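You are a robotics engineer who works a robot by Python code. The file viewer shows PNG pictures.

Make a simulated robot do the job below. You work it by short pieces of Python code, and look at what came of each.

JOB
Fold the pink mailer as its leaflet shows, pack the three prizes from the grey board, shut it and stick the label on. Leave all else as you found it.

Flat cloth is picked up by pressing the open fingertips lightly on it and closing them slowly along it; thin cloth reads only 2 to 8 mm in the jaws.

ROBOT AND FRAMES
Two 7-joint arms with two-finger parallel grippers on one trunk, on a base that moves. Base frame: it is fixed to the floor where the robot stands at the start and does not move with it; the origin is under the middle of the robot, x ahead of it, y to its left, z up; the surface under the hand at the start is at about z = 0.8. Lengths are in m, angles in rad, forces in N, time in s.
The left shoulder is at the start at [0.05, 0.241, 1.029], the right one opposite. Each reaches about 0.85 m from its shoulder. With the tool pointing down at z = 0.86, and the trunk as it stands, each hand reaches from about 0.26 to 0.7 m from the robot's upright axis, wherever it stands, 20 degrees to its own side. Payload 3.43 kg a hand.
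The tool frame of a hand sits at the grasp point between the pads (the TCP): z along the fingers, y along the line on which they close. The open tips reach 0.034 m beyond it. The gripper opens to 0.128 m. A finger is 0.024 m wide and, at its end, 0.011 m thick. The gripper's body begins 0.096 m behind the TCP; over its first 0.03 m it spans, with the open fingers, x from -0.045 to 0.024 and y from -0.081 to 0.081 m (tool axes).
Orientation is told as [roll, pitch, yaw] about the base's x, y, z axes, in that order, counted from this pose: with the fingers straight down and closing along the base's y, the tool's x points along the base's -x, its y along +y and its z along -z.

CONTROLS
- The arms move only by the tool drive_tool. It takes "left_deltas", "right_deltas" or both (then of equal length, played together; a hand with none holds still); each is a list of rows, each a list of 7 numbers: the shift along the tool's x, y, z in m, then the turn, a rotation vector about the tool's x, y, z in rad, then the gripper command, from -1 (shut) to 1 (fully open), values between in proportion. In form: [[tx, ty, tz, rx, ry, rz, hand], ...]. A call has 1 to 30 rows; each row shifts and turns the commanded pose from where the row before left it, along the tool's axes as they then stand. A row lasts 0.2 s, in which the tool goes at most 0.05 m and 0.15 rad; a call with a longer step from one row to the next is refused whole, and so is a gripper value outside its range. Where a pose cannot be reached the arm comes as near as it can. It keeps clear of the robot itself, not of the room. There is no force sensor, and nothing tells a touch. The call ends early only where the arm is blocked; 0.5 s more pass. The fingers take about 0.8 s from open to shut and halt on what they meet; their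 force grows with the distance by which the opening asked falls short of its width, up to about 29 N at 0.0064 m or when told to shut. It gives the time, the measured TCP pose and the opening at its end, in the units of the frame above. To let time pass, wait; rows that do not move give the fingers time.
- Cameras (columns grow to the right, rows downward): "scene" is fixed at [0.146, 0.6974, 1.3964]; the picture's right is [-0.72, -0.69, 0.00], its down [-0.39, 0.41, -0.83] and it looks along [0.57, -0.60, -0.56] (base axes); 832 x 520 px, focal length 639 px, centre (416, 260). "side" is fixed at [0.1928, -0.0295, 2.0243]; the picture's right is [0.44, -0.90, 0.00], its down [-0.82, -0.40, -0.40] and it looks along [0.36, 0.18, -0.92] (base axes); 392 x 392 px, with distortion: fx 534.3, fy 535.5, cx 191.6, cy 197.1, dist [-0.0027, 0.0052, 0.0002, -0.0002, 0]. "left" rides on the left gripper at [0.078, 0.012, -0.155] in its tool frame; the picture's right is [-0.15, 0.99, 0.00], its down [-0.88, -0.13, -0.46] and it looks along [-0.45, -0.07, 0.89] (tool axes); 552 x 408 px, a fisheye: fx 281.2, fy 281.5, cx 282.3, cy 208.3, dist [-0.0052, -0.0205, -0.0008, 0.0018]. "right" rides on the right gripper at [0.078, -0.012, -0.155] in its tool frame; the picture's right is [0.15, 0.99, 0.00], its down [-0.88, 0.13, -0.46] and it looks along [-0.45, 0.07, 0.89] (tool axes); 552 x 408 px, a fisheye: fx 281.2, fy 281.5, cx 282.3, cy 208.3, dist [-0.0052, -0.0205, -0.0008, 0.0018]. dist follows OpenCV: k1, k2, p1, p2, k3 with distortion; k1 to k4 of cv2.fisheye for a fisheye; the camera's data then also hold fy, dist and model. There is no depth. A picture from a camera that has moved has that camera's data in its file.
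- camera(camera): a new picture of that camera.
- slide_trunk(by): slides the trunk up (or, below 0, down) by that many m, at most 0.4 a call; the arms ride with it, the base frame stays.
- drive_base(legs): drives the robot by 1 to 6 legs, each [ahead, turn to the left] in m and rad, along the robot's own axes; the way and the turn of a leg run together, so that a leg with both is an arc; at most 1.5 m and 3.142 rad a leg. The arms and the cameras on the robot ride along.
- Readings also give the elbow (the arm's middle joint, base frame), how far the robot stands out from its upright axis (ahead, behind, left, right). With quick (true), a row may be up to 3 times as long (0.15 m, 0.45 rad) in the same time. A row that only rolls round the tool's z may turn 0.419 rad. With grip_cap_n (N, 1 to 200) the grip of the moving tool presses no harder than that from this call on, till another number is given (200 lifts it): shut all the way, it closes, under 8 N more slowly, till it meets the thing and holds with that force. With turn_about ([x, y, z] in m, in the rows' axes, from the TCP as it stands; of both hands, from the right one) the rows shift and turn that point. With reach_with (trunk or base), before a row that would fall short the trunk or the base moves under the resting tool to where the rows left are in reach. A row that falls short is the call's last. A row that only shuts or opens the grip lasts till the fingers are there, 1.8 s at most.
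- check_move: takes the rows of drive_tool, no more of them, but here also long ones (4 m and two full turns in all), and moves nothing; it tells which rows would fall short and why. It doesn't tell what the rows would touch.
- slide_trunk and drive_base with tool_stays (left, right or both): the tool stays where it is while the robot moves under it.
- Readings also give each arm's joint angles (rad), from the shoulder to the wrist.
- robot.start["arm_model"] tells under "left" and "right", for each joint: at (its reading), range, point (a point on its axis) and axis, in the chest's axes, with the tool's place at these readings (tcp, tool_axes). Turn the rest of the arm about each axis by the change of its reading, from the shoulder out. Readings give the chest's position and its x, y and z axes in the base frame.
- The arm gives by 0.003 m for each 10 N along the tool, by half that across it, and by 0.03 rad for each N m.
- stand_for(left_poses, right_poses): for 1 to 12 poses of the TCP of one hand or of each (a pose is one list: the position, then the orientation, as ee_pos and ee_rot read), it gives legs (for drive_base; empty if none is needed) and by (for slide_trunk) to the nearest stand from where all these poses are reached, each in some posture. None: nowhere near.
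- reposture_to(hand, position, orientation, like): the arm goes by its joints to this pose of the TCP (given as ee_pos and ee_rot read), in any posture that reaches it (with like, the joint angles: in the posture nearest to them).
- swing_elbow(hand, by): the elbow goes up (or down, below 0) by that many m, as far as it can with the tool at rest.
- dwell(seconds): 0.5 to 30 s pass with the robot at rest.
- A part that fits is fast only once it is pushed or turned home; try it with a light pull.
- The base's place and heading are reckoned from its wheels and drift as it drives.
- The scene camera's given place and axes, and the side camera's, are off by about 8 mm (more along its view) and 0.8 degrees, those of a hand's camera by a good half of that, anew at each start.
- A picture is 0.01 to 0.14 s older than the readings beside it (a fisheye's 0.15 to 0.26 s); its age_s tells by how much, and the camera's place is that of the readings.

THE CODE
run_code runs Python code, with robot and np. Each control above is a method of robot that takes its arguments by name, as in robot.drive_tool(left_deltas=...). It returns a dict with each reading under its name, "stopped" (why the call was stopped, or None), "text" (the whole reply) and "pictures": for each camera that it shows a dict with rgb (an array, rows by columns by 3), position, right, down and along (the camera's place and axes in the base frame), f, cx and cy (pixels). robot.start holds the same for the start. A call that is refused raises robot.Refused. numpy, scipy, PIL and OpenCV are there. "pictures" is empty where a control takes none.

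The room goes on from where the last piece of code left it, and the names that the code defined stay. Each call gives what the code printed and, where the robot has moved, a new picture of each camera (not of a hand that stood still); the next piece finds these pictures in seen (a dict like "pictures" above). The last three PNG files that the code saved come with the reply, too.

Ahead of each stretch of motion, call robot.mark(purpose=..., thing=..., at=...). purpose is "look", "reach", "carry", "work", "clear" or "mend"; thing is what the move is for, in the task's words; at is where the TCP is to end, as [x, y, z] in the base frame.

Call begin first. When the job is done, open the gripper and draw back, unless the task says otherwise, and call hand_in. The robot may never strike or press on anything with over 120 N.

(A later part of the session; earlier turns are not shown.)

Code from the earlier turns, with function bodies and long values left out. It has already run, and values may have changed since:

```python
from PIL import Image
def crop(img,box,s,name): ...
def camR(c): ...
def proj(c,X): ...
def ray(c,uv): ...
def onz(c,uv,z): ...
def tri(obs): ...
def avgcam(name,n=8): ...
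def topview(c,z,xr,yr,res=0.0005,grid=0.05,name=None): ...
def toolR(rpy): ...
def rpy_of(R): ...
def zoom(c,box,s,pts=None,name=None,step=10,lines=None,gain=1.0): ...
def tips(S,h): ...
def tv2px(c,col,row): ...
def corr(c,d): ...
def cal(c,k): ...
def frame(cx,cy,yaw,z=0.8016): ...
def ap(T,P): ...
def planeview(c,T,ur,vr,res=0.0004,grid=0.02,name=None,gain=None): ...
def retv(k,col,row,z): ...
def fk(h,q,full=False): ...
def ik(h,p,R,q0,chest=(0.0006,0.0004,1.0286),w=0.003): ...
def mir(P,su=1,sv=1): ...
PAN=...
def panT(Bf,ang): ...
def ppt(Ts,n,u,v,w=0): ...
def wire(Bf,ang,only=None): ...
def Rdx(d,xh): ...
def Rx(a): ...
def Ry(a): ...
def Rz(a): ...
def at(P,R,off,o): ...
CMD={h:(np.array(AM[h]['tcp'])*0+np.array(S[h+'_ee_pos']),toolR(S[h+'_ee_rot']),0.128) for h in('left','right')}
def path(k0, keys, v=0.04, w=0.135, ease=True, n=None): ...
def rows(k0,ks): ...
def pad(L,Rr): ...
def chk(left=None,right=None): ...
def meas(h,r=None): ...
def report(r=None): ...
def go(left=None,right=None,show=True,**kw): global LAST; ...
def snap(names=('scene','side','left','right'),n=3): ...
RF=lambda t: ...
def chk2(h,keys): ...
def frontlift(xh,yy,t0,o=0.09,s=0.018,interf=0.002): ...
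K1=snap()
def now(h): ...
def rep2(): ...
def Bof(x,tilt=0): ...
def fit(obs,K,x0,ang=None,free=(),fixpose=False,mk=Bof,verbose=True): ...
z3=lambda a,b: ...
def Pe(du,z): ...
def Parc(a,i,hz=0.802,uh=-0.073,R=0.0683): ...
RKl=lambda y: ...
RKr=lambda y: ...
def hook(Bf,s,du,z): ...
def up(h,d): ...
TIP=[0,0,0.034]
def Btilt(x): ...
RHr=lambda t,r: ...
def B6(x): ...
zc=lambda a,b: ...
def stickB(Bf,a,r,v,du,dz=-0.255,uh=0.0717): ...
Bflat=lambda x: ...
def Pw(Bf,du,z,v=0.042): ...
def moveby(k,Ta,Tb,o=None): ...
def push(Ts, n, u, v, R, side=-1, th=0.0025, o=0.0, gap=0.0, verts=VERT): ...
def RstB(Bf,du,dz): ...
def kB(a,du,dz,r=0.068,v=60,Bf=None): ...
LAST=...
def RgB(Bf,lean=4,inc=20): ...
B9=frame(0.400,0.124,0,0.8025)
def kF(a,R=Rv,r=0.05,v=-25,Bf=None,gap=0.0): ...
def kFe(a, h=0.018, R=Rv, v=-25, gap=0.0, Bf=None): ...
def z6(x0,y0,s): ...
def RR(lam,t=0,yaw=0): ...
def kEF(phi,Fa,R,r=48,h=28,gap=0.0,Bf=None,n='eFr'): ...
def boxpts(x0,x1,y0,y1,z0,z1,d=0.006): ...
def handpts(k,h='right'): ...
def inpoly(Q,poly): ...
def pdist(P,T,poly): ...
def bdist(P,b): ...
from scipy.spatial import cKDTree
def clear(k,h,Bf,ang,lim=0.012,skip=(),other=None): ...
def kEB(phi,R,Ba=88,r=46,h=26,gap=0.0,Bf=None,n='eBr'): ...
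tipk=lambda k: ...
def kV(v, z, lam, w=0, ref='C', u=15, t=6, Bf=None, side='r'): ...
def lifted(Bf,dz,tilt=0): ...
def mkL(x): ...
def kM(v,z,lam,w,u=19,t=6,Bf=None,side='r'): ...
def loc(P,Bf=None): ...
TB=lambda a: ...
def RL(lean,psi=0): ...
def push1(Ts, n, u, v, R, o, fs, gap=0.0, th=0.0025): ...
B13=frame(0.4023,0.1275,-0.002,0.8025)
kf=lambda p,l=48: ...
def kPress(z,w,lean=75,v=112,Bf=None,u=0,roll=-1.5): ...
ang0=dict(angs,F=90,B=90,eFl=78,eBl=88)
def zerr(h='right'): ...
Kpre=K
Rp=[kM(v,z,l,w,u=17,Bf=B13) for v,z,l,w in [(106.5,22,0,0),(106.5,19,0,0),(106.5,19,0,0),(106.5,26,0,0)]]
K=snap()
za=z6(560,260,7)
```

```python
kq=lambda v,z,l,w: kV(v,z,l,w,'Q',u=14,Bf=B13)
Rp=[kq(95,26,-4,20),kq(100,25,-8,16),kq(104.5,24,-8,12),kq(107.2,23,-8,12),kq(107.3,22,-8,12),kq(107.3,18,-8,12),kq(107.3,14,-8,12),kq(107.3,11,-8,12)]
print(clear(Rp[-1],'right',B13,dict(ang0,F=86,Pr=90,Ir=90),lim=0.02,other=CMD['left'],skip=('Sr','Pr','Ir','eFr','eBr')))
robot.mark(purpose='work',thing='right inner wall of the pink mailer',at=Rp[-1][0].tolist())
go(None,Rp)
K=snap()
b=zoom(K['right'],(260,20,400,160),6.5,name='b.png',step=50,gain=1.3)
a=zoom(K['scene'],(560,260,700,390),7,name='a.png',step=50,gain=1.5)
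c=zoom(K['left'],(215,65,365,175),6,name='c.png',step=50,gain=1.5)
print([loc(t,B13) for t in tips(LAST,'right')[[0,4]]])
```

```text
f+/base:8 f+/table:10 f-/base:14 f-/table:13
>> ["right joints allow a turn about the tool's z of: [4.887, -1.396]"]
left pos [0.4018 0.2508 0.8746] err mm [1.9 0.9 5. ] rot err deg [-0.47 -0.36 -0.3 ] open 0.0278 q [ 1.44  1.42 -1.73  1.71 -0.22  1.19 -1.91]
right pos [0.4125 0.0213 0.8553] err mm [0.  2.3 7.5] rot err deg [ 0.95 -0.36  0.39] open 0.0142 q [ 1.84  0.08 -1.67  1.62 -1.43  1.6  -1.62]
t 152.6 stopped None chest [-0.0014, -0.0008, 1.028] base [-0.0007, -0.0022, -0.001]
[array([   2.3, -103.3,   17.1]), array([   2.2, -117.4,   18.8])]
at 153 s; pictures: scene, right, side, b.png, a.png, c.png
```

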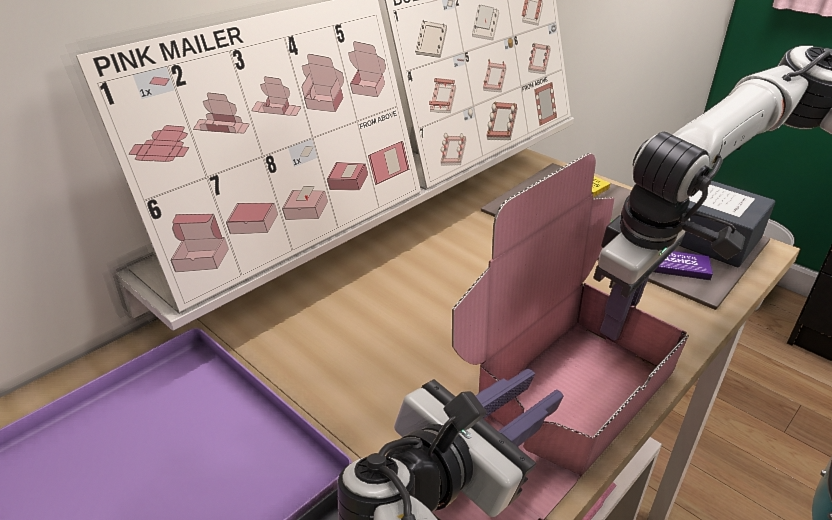

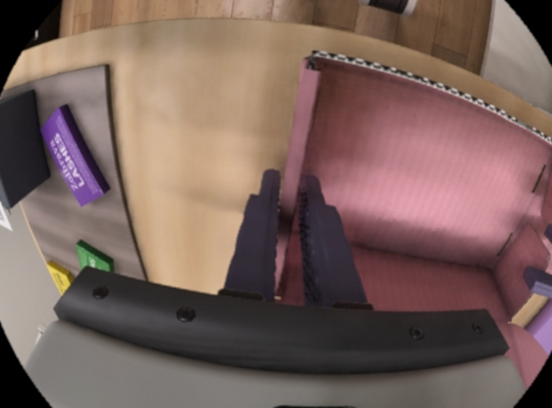

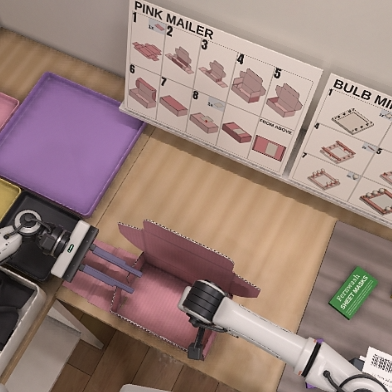

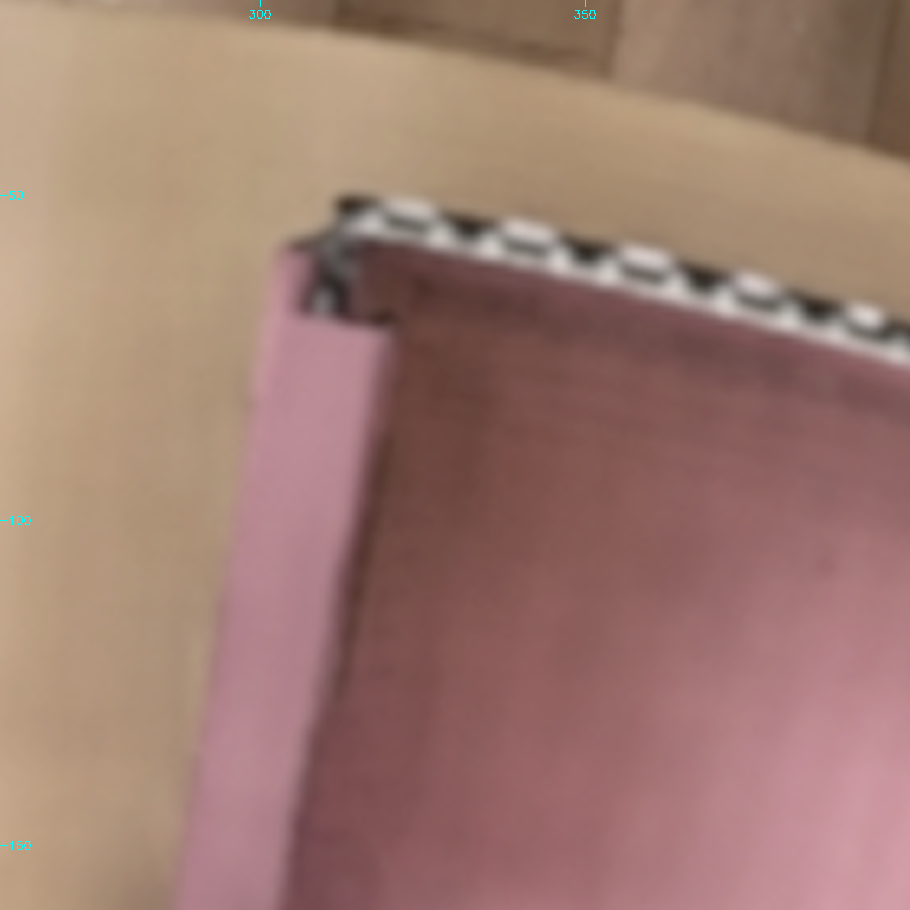

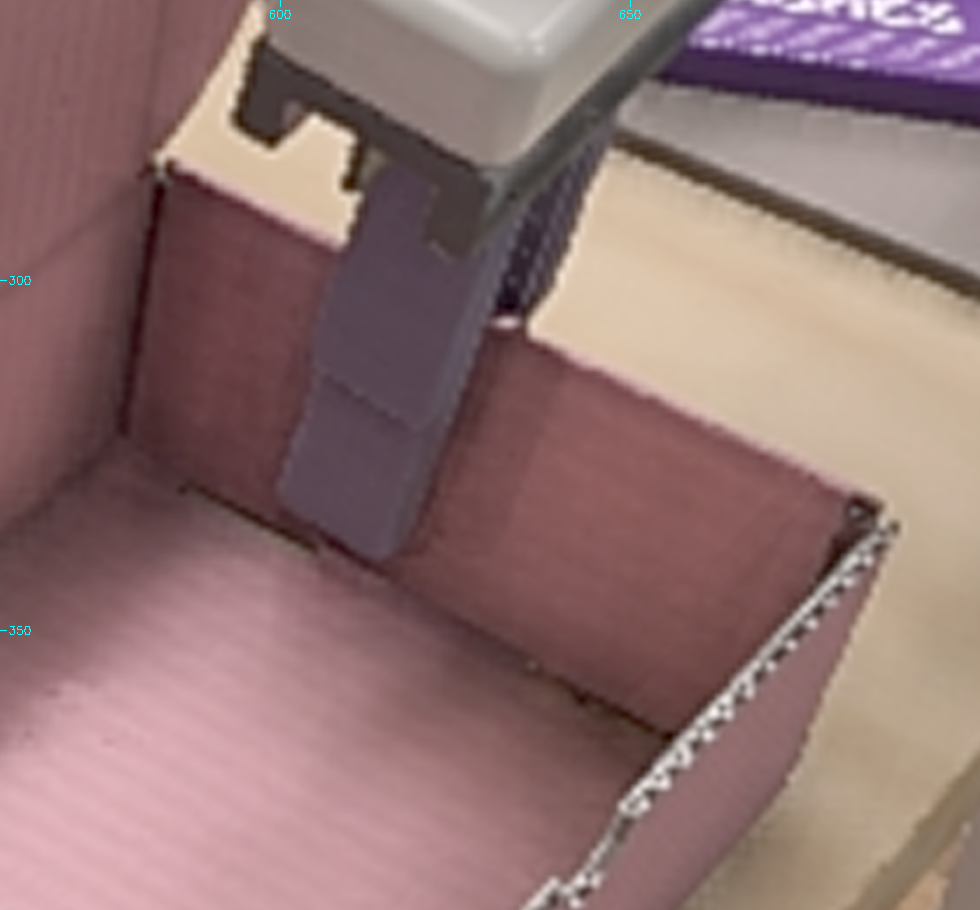

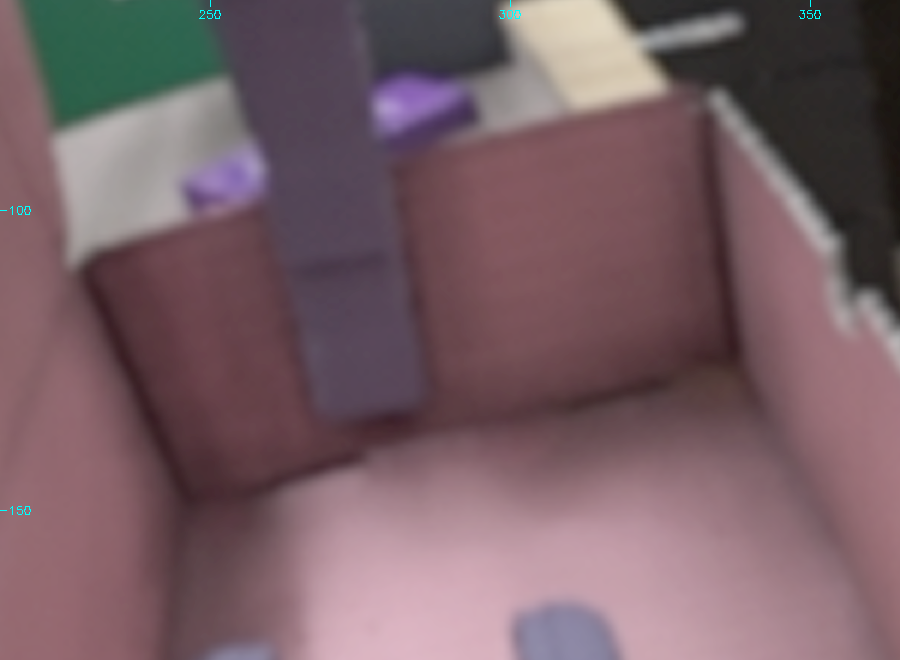

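```python
K=snap(n=8)
a=zoom(K['scene'],(668,320,698,350),30,name='a.png',step=5,gain=1.5)
b=zoom(K['scene'],(578,318,668,378),11,name='b.png',step=5,gain=1.8)
c=zoom(K['scene'],(572,274,602,300),30,name='c.png',step=5,gain=1.5)
zr=z6(260,20,6.5); za=z6(560,260,7)
for nm,pr,ps in [('S top front corner',(290,250),(878,503)),('I top inner corner',(392,335),(843,495)),('F top corner',(345,205),(893,525))]:
    X,res=tri([(K['right'],zr(*pr)),(K['scene'],za(*ps))]); print(nm,loc(X,B13),res)
```

```text
S top front corner [ -74.6 -112.    66.1] [array([0.1, 1.2]), array([0.5, 0.2])]
I top inner corner [ -70.5 -104.6   70.1] [array([0. , 1.1]), array([0.4, 0.2])]
F top corner [ -78.5 -109.1   65.4] [array([0. , 0.5]), array([0.2, 0.1])]
at 153 s; pictures: a.png, b.png, c.png
```

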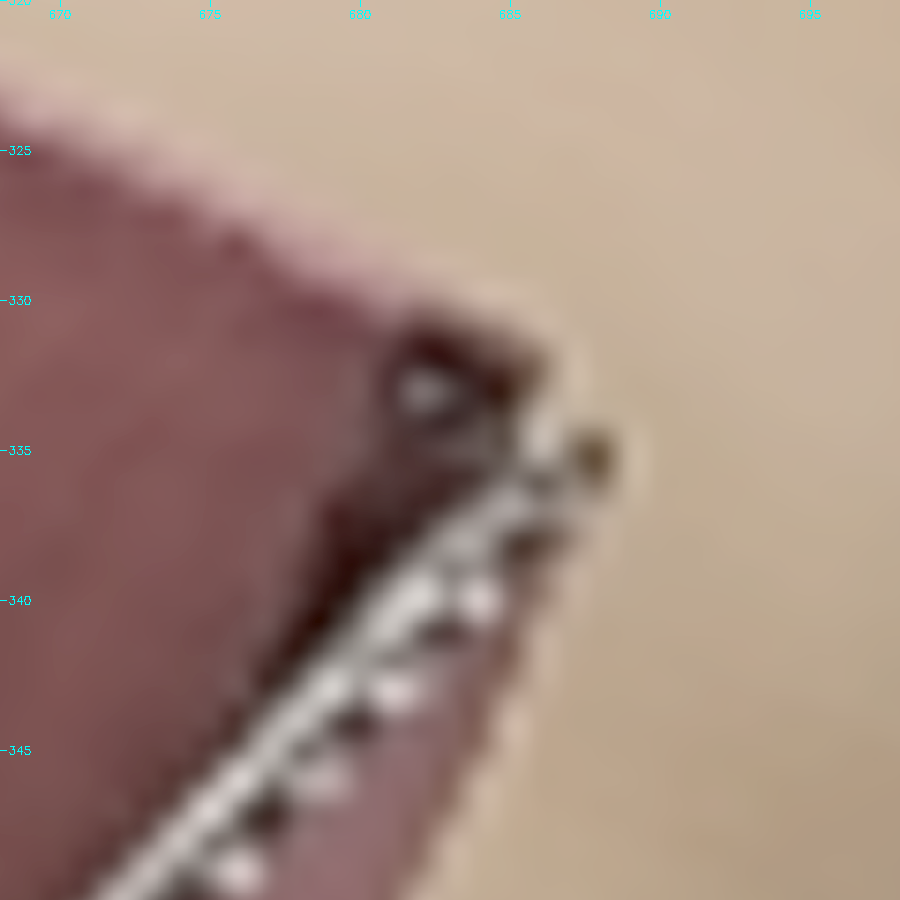

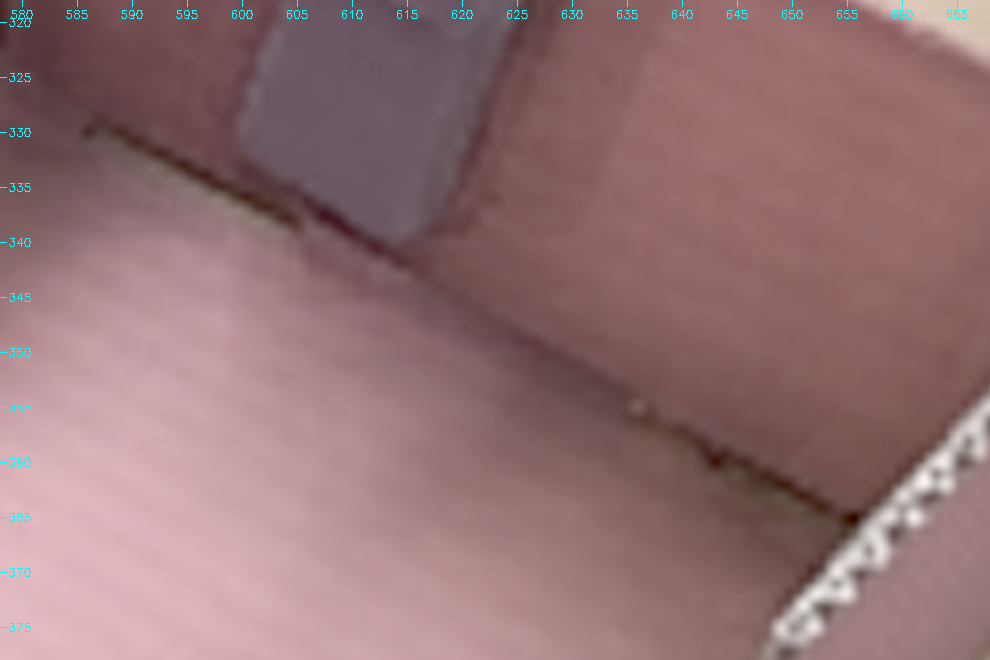

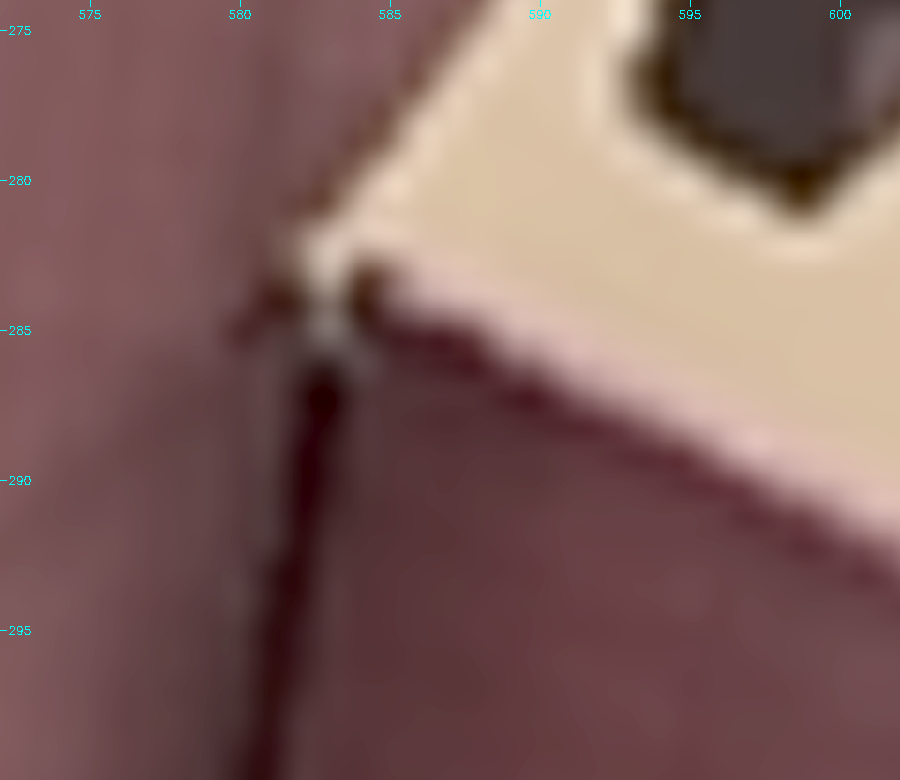

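```python
Kdrag1=K
c0=loc(tipk(CMD['right']),B13); print(c0)
vc=-c0[1]+0.9
Rp=[kM(vc,z,-8,8.5,u=14,Bf=B13) for z in (11,10,7,4,2,1.5)]
robot.mark(purpose='work',thing='right inner wall of the pink mailer',at=Rp[-1][0].tolist())
go(None,Rp)
K=snap(n=6)
a=np.hstack([zoom(k['scene'],(662,316,696,350),14,step=0,gain=1.5) for k in (Kdrag1,K)]); a2=np.hstack([zoom(k['scene'],(572,272,606,306),14,step=0,gain=1.5) for k in (Kdrag1,K)])
Image.fromarray(np.vstack([a,a2])).save('a.png')
b=zoom(K['scene'],(578,318,668,378),11,name='b.png',step=5,gain=1.8)
c=zoom(K['right'],(260,20,400,160),6.5,name='c.png',step=50,gain=1.3)
print([loc(t,B13) for t in tips(LAST,'right')[[0,4]]])
```

```text
[  13.9 -113.2   11.8]
>> ["right joints allow a turn about the tool's z of: [4.712, -1.396]"]
left pos [0.4017 0.2508 0.8746] err mm [1.8 0.9 5. ] rot err deg [-0.41 -0.49 -0.14] open 0.0277 q [ 1.44  1.42 -1.73  1.71 -0.22  1.19 -1.92]
right pos [0.4114 0.0217 0.8531] err mm [-1.2  3.6 15.6] rot err deg [ 1.97 -0.25  0.15] open 0.0137 q [ 1.83  0.09 -1.67  1.63 -1.43  1.58 -1.62]
t 154.1 stopped None chest [-0.0007, -0.0006, 1.0302] base [-0.0007, -0.0022, -0.001]
[array([   1.1, -102.5,   15. ]), array([   1. , -116.1,   16.4])]
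at 154 s; pictures: scene, right, side, a.png, b.png, c.png
```

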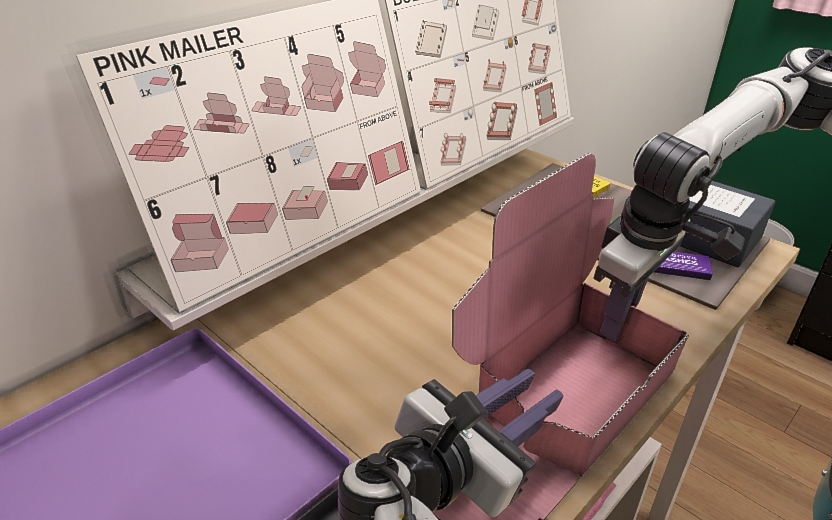

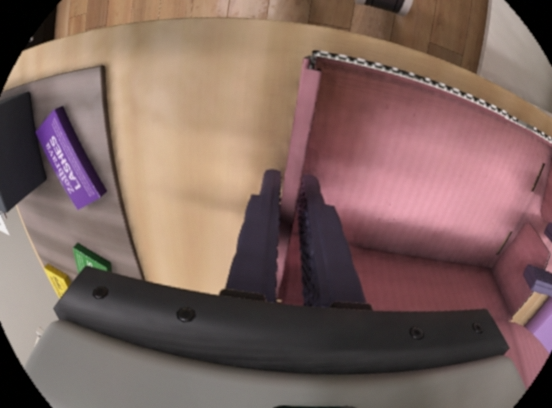

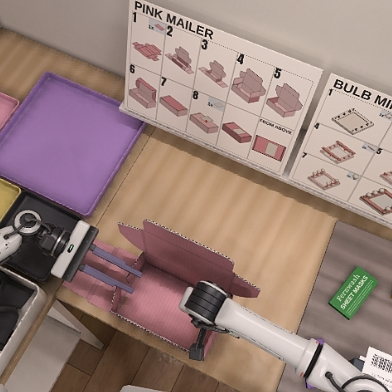

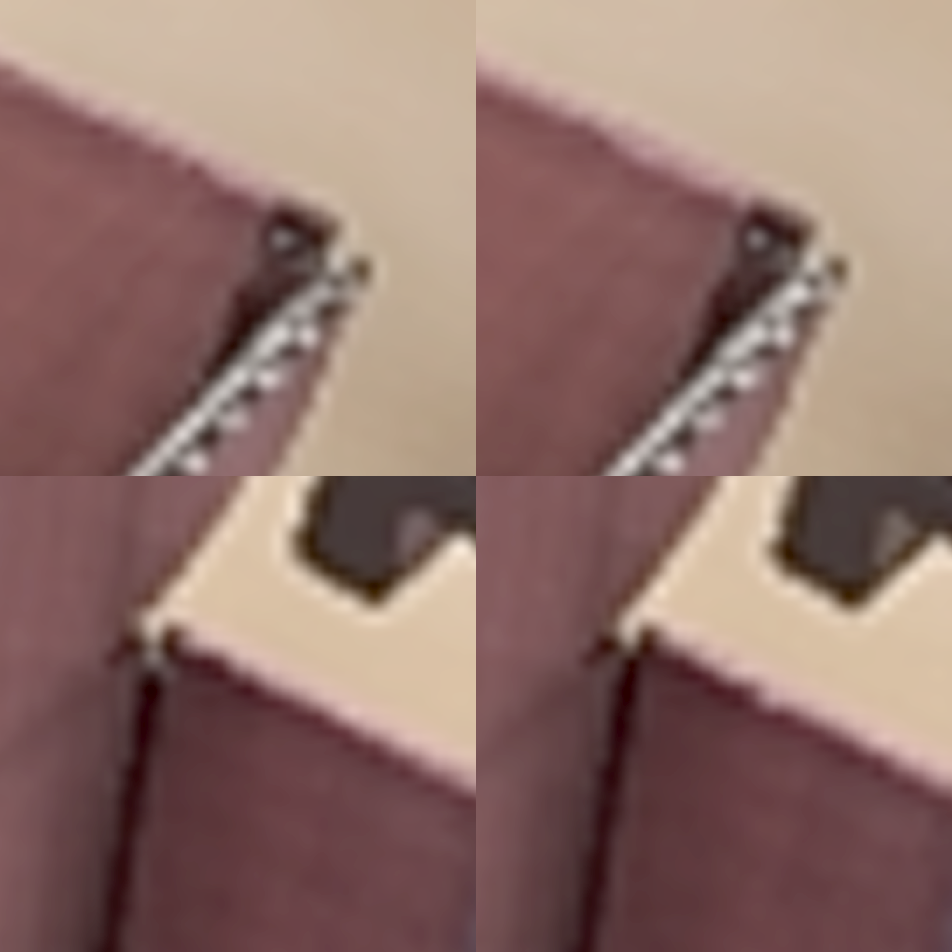

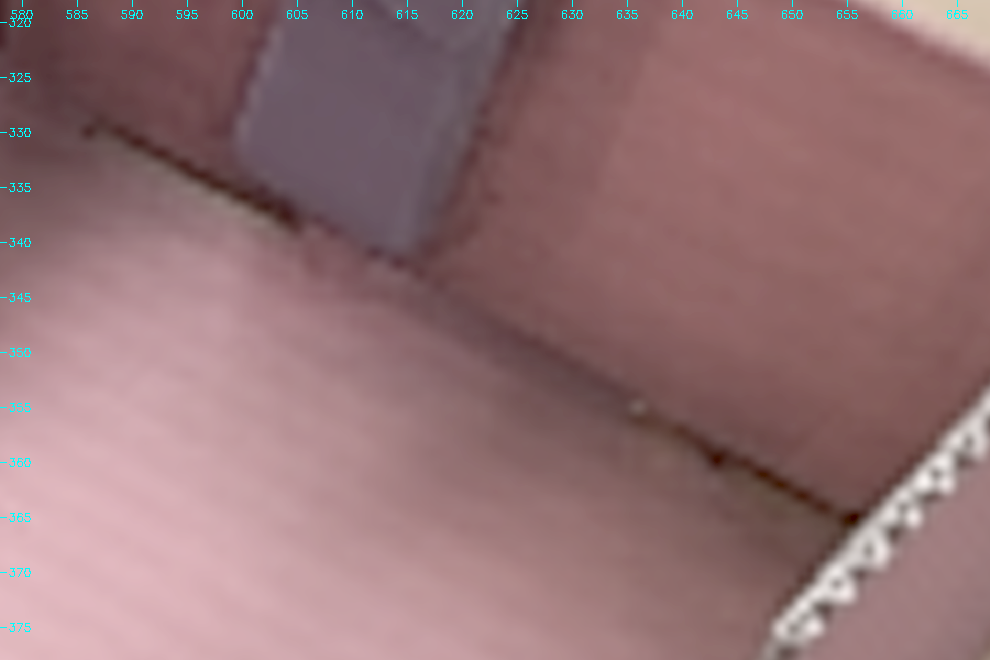

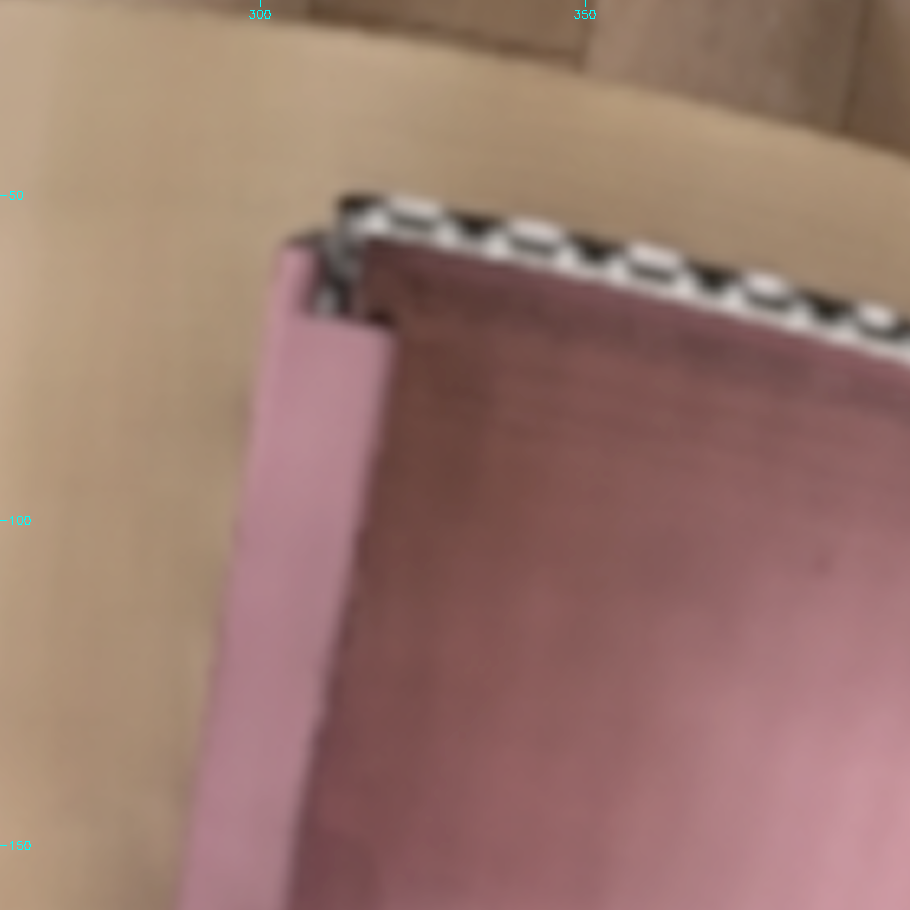

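```python
Kdrag2=K
robot.mark(purpose='work',thing='right inner wall of the pink mailer',at=kM(109,16,-6,23,u=14,Bf=B13)[0].tolist())
go(None,[kM(113,7,-8,8.5,u=14,Bf=B13),kM(112,13,-8,8.5,u=14,Bf=B13),kM(110,15,-7,23,u=14,Bf=B13),kM(109,16,-6,23,u=14,Bf=B13)])
K=snap(n=6)
a=np.hstack([zoom(k['scene'],(662,316,696,350),14,step=0,gain=1.5) for k in (Kdrag2,K)]); a2=np.hstack([zoom(k['scene'],(572,272,606,306),14,step=0,gain=1.5) for k in (Kdrag2,K)])
Image.fromarray(np.vstack([a,a2])).save('a.png')
b=zoom(K['scene'],(578,318,668,378),11,name='b.png',step=5,gain=1.8)
c=zoom(K['right'],(250,20,420,220),4.8,name='c.png',step=50,gain=1.5)
print([loc(t,B13) for t in tips(LAST,'right')[[0,4]]])
```

```text
>> ["right joints allow a turn about the tool's z of: [5.061, -1.396]"]
left pos [0.4019 0.2511 0.8742] err mm [2.  1.2 4.6] rot err deg [-0.44 -0.3  -0.29] open 0.0269 q [ 1.44  1.42 -1.73  1.71 -0.23  1.19 -1.91]
right pos [0.4131 0.0239 0.852 ] err mm [ 0.5  1.9 -0.1] rot err deg [-0.07  0.04 -0.01] open 0.0237 q [ 1.83  0.09 -1.67  1.62 -1.43  1.58 -1.62]
t 155.5 stopped None chest [-0.0006, -0.0008, 1.0285] base [-0.0007, -0.0022, -0.001]
[array([  2.7, -95.4,  13.4]), array([   2.5, -119. ,   15.9])]
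at 156 s; pictures: scene, right, side, a.png, b.png, c.png
```

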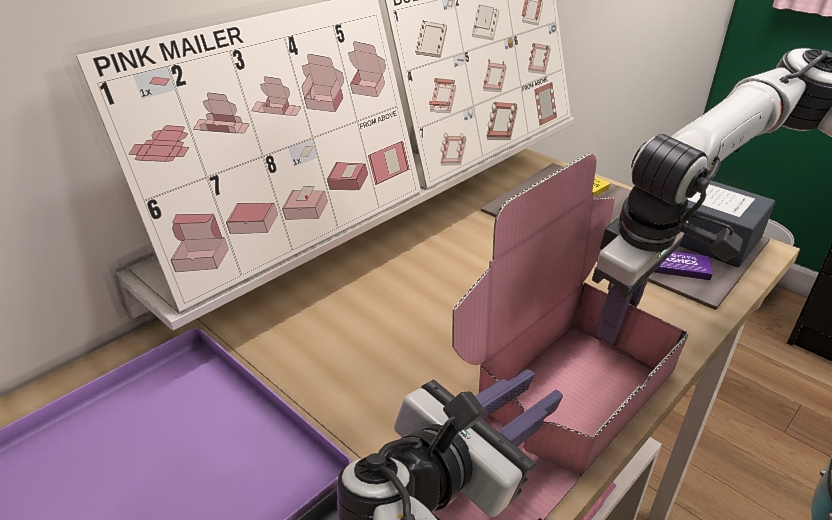

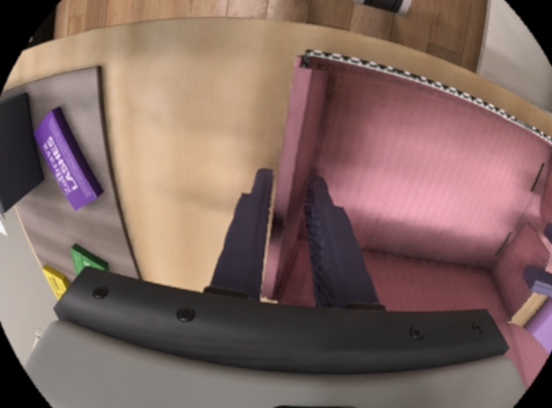

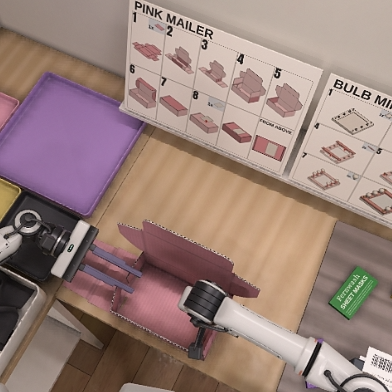

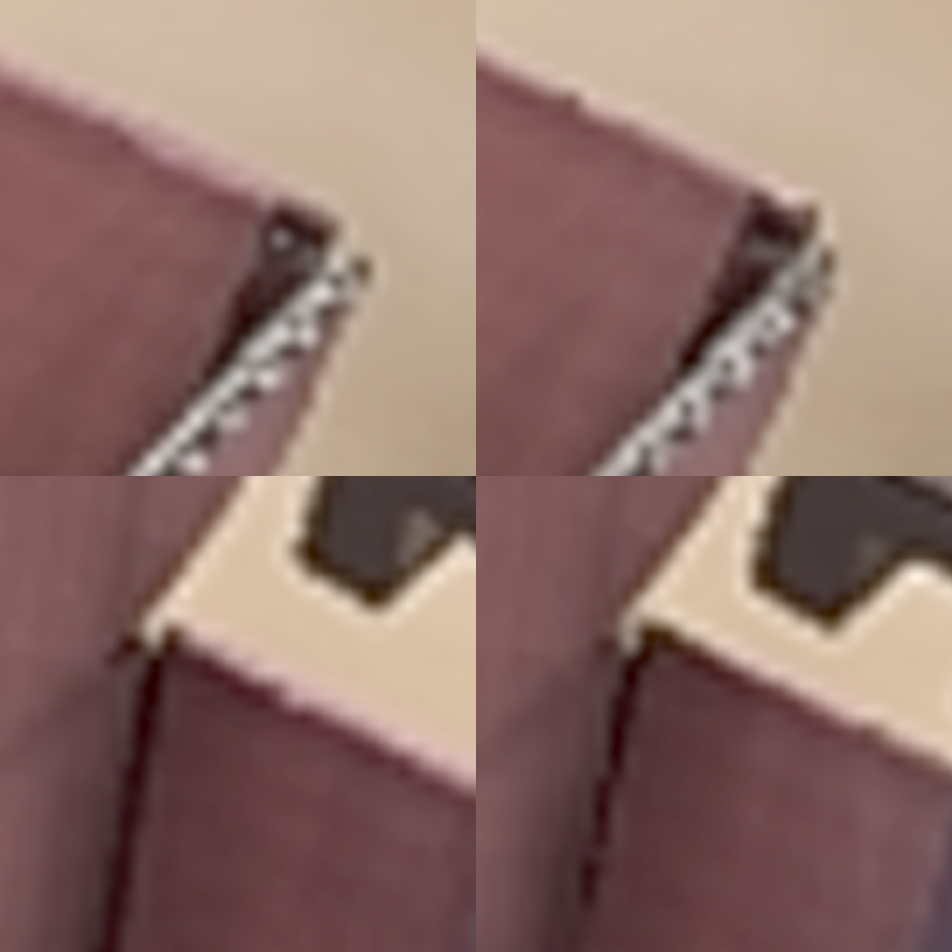

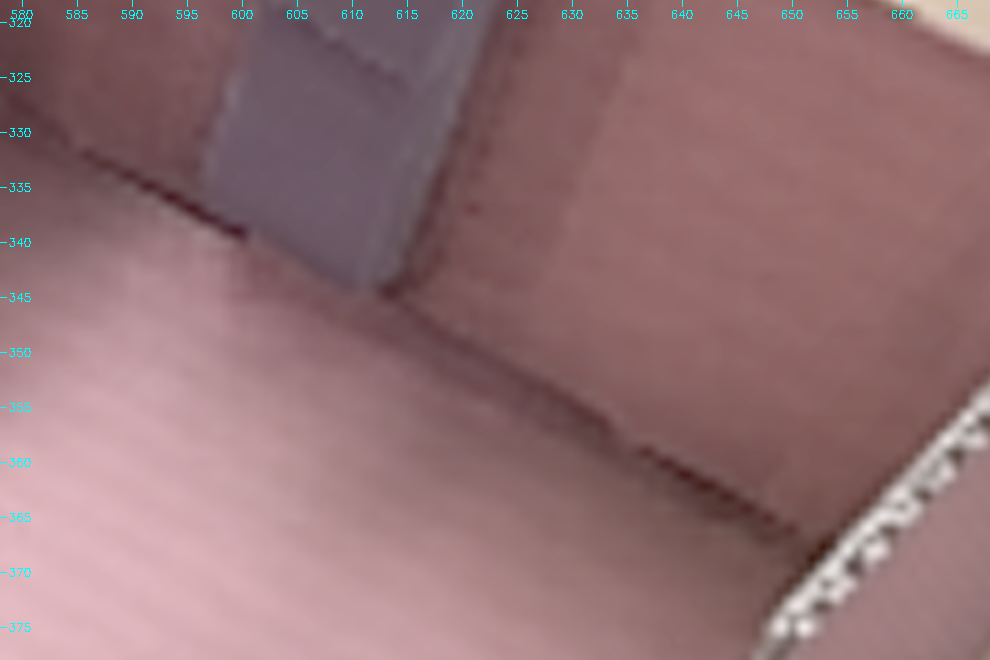

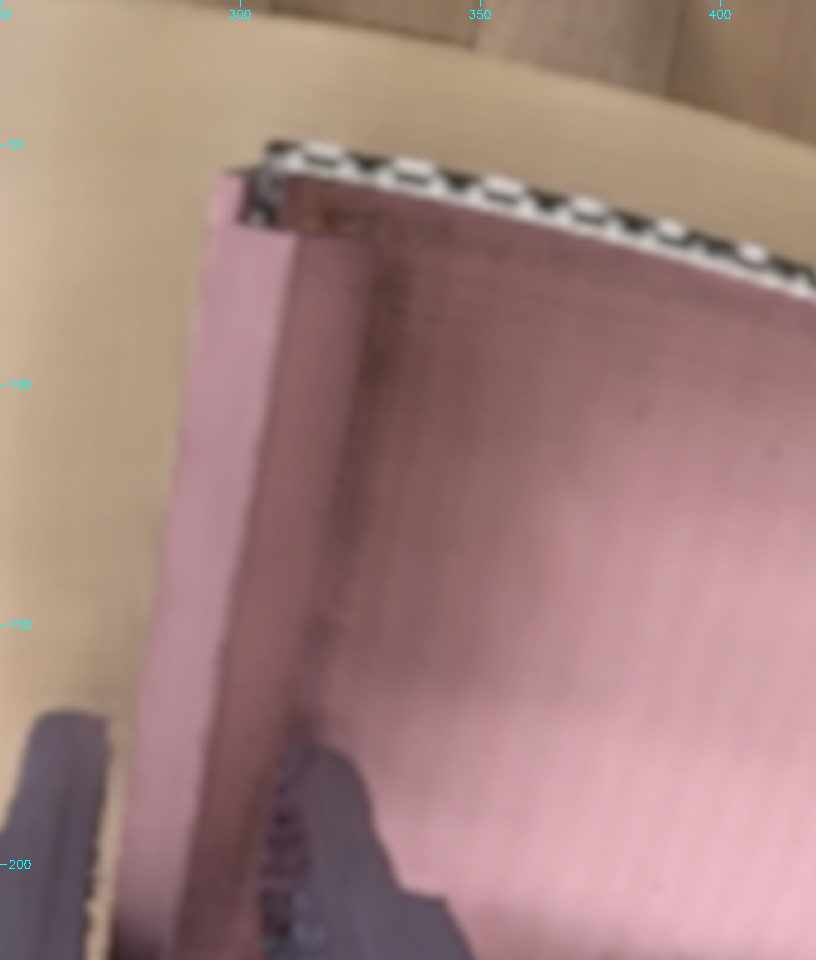

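```python
B14=frame(0.4005,0.1262,-0.002,0.8025)
angC=dict(F=87,B=90,L=-1,eFr=90,eBr=90,eFl=76,eBl=86,Sr=90,Pr=70,Ir=110)
def panpts(Bf,ang,d=0.004,skip=()):
    Ts=panT(Bf,ang); out=[]
    for n in PAN:
        if n in skip: continue
        poly=np.array(PAN[n][2])/1000; lo=poly.min(0); hi=poly.max(0)
        G=np.array(np.meshgrid(np.linspace(lo[0]+1e-4,hi[0]-1e-4,int((hi[0]-lo[0])/d)+2),np.linspace(lo[1]+1e-4,hi[1]-1e-4,int((hi[1]-lo[1])/d)+2))).reshape(2,-1).T
        G=G[inpoly(G,poly)]; out.append(ap(Ts[n],np.c_[G,np.zeros(len(G))]))
    return np.vstack(out)
trB=cKDTree(panpts(B14,angC,skip=('Sr','Pr','Ir','eFr','eBr')))
def kTop(u,lean,psi,z=72,v=106,roll=0,Bf=None):
    Bf=B14 if Bf is None else Bf
    return at(ap(Bf,np.array([u,-v,z])/1000),Bf[:3,:3]@RL(lean,psi)@Rz(roll),[-0.012,0,0.034],0.0)
res=[]
for ur,t,lam in [(14,6,-5),(30,6,-5),(45,10,-5),(45,10,-3),(14,6,-3)]:
    kr=kV(105,18,lam,11,'Q',u=ur,t=t,Bf=B14); HR=np.vstack(list(handpts(kr,'right').values())); trR=cKDTree(HR[::2])
    dl=trB.query(np.vstack([handpts(kr,'right')[n] for n in('body','wrist','cam')]))[0].min()
    for u in (-50,-35,-20):
        for lean in (50,60,68,75):
            for psi in (0,15,30):
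                H=np.vstack(list(handpts(kTop(u,lean,psi),'left').values()))[::2]
                d1=trR.query(H,distance_upper_bound=0.04)[0].min(); d2=trB.query(H,distance_upper_bound=0.04)[0].min()
                res.append((round(min(d1,d2,dl)*1000,1),round(d1*1000),round(min(d2,1)*1000),round(dl*1000),ur,t,lam,u,lean,psi)) if np.isfinite(d1) else res.append((round(min(d2,dl,0.04)*1000,1),40,round(min(d2,1)*1000),round(dl*1000),ur,t,lam,u,lean,psi))
res.sort(reverse=True)
for r in res[:12]: print(r)
print()
for r in [r for r in res if r[4]==14][:8]: print(r)
```

```text
(np.float64(15.0), 18, 15, 28, 14, 6, -3, -50, 60, 15)
(np.float64(14.5), 27, 15, 28, 14, 6, -3, -50, 60, 30)
(np.float64(14.5), 23, 15, 27, 14, 6, -5, -50, 60, 30)
(np.float64(14.5), 23, 14, 28, 14, 6, -3, -50, 68, 15)
(np.float64(14.5), 23, 14, 27, 14, 6, -5, -50, 68, 15)
(np.float64(14.3), 14, 19, 28, 14, 6, -3, -35, 68, 30)
(np.float64(13.7), 14, 19, 27, 14, 6, -5, -35, 68, 30)
(np.float64(12.9), 28, 13, 28, 14, 6, -3, -50, 68, 30)
(np.float64(12.9), 28, 13, 27, 14, 6, -5, -50, 68, 30)
(np.float64(12.7), 13, 24, 28, 14, 6, -3, -35, 60, 30)
(np.float64(12.5), 13, 24, 27, 14, 6, -5, -35, 60, 30)
(np.float64(12.0), 12, 15, 27, 14, 6, -5, -50, 60, 15)

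(np.float64(15.0), 18, 15, 28, 14, 6, -3, -50, 60, 15)
(np.float64(14.5), 27, 15, 28, 14, 6, -3, -50, 60, 30)
(np.float64(14.5), 23, 15, 27, 14, 6, -5, -50, 60, 30)
(np.float64(14.5), 23, 14, 28, 14, 6, -3, -50, 68, 15)
(np.float64(14.5), 23, 14, 27, 14, 6, -5, -50, 68, 15)
(np.float64(14.3), 14, 19, 28, 14, 6, -3, -35, 68, 30)
(np.float64(13.7), 14, 19, 27, 14, 6, -5, -35, 68, 30)
(np.float64(12.9), 28, 13, 28, 14, 6, -3, -50, 68, 30)
at 156 s; pictures: none, as the robot has not moved
```

```python
kRc=lambda z,w=10.5: kM(108.2,z,-5,w,u=16,Bf=B14)
Rp=[kM(107.6,18,-5,17,u=15,Bf=B14),kRc(19.5),kRc(20),kRc(20),kRc(18),kRc(17)]
Lk=[kPress(72,28,u=-1,roll=-4),at([0.392,0.19,0.895],RL(72,3),TIP,0.0),at([0.368,0.10,0.897],RL(68,9),TIP,0.0),kTop(-48,65,12,z=83,v=100),kTop(-48,65,12,z=77,v=106)]
Lp=path(CMD['left'],Lk,v=0.03)
for k in Lp: print(tipk(k).round(3),clear(k,'left',B14,angC,lim=0.012,other=Rp[-1]))
r=chk(Lp+[kTop(-48,65,12,z=62,v=106)],None)
```

```text
[0.401 0.217 0.879] f+/eFl:9 f-/eBl:9 body/basket:6
[0.394 0.196 0.894] 
[0.386 0.168 0.896] 
[0.378 0.14  0.897] 
[0.37  0.111 0.897] 
[0.364 0.082 0.897] f-/other body:15
[0.357 0.051 0.897] f-/other body:15
[0.353 0.024 0.896] f-/other body:14
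[0.353 0.015 0.89 ] f+/eFr:11 f+/Sr:8 f+/Pr:5 f+/Ir:5 f-/eFr:12 f-/Sr:9 f-/Pr:5 f-/Ir:5 f-/other body:15 body/other body:15
10 rows: every row is in reach
at 156 s; pictures: scene, side
```

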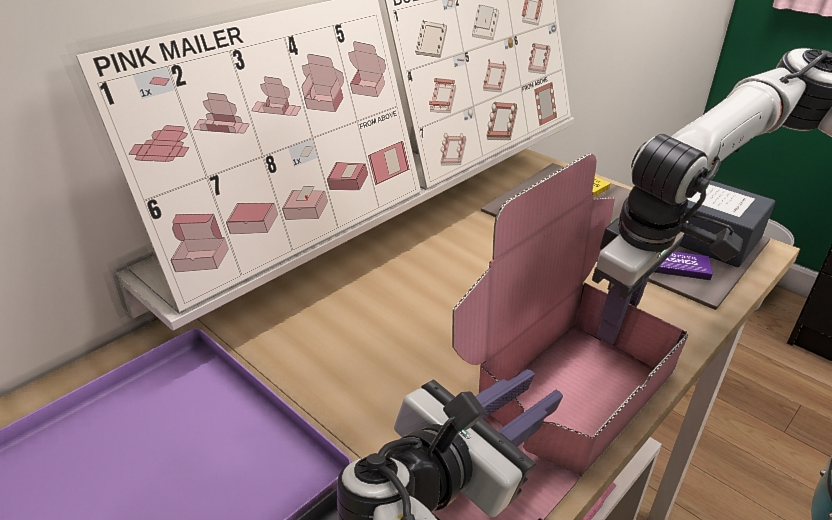

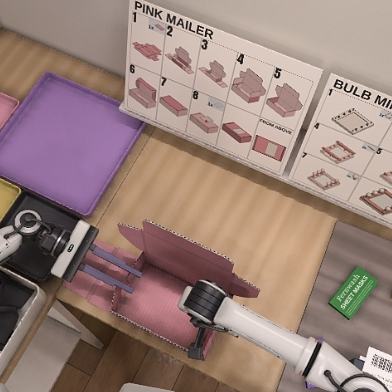

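```python
robot.mark(purpose='work',thing='right inner wall of the pink mailer',at=Rp[-1][0].tolist())
go(None,Rp)
Lk=[kPress(72,28,u=-1,roll=-4),at([0.388,0.19,0.893],RL(72,3),TIP,0.0),at([0.362,0.10,0.893],RL(68,9),TIP,0.0),kTop(-49,66,12,z=81,v=98),kTop(-49,66,12,z=77,v=105.5)]
Lp=path(CMD['left'],Lk,v=0.028)
robot.mark(purpose='reach',thing='top of the right inner wall of the pink mailer',at=Lp[-1][0].tolist())
go(Lp,None)
K=snap(n=4)
a=zoom(K['scene'],(440,130,740,480),2.8,lines=wire(B14,angC,only=['base','F','B','L']),name='a.png',step=50,gain=1.2)
c=zoom(K['right'],(260,20,420,180),6,name='c.png',step=20,gain=1.3)
b=zoom(K['left'],(150,90,400,290),3.8,name='b.png',step=20,gain=1.3)
```

```text
>> ["right joints allow a turn about the tool's z of: [5.061, -1.396]"]
left pos [0.4019 0.2506 0.8741] err mm [2.  0.7 4.5] rot err deg [-0.36 -0.39 -0.18] open 0.0271 q [ 1.44  1.42 -1.73  1.71 -0.23  1.19 -1.91]
right pos [0.4143 0.022  0.853 ] err mm [ 1.6  1.1 -0.2] rot err deg [ 0.87 -0.08  0.09] open 0.0121 q [ 1.82  0.12 -1.66  1.65 -1.44  1.56 -1.62]
t 156.9 stopped None chest [-0.0007, -0.0011, 1.0285] base [-0.0007, -0.0022, -0.001]
>> ["left joints allow a turn about the tool's z of: [2.618, -5.061]"]
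left pos [0.3457 0.0455 0.9023] err mm [-0.2 -0.9 -2. ] rot err deg [0.05 0.01 0.04] open 0.0 q [ 1.76  1.21 -1.91  2.42 -1.13  0.31 -0.56]
right pos [0.4138 0.0209 0.8525] err mm [ 1.1 -0.  -0.7] rot err deg [ 0.87 -0.08  0.09] open 0.012 q [ 1.82  0.12 -1.66  1.65 -1.44  1.56 -1.62]
t 159.4 stopped None chest [-0.0002, -0.0008, 1.0281] base [-0.0007, -0.0022, -0.001]
at 159 s; pictures: scene, right, left, side, a.png, c.png, b.png
```

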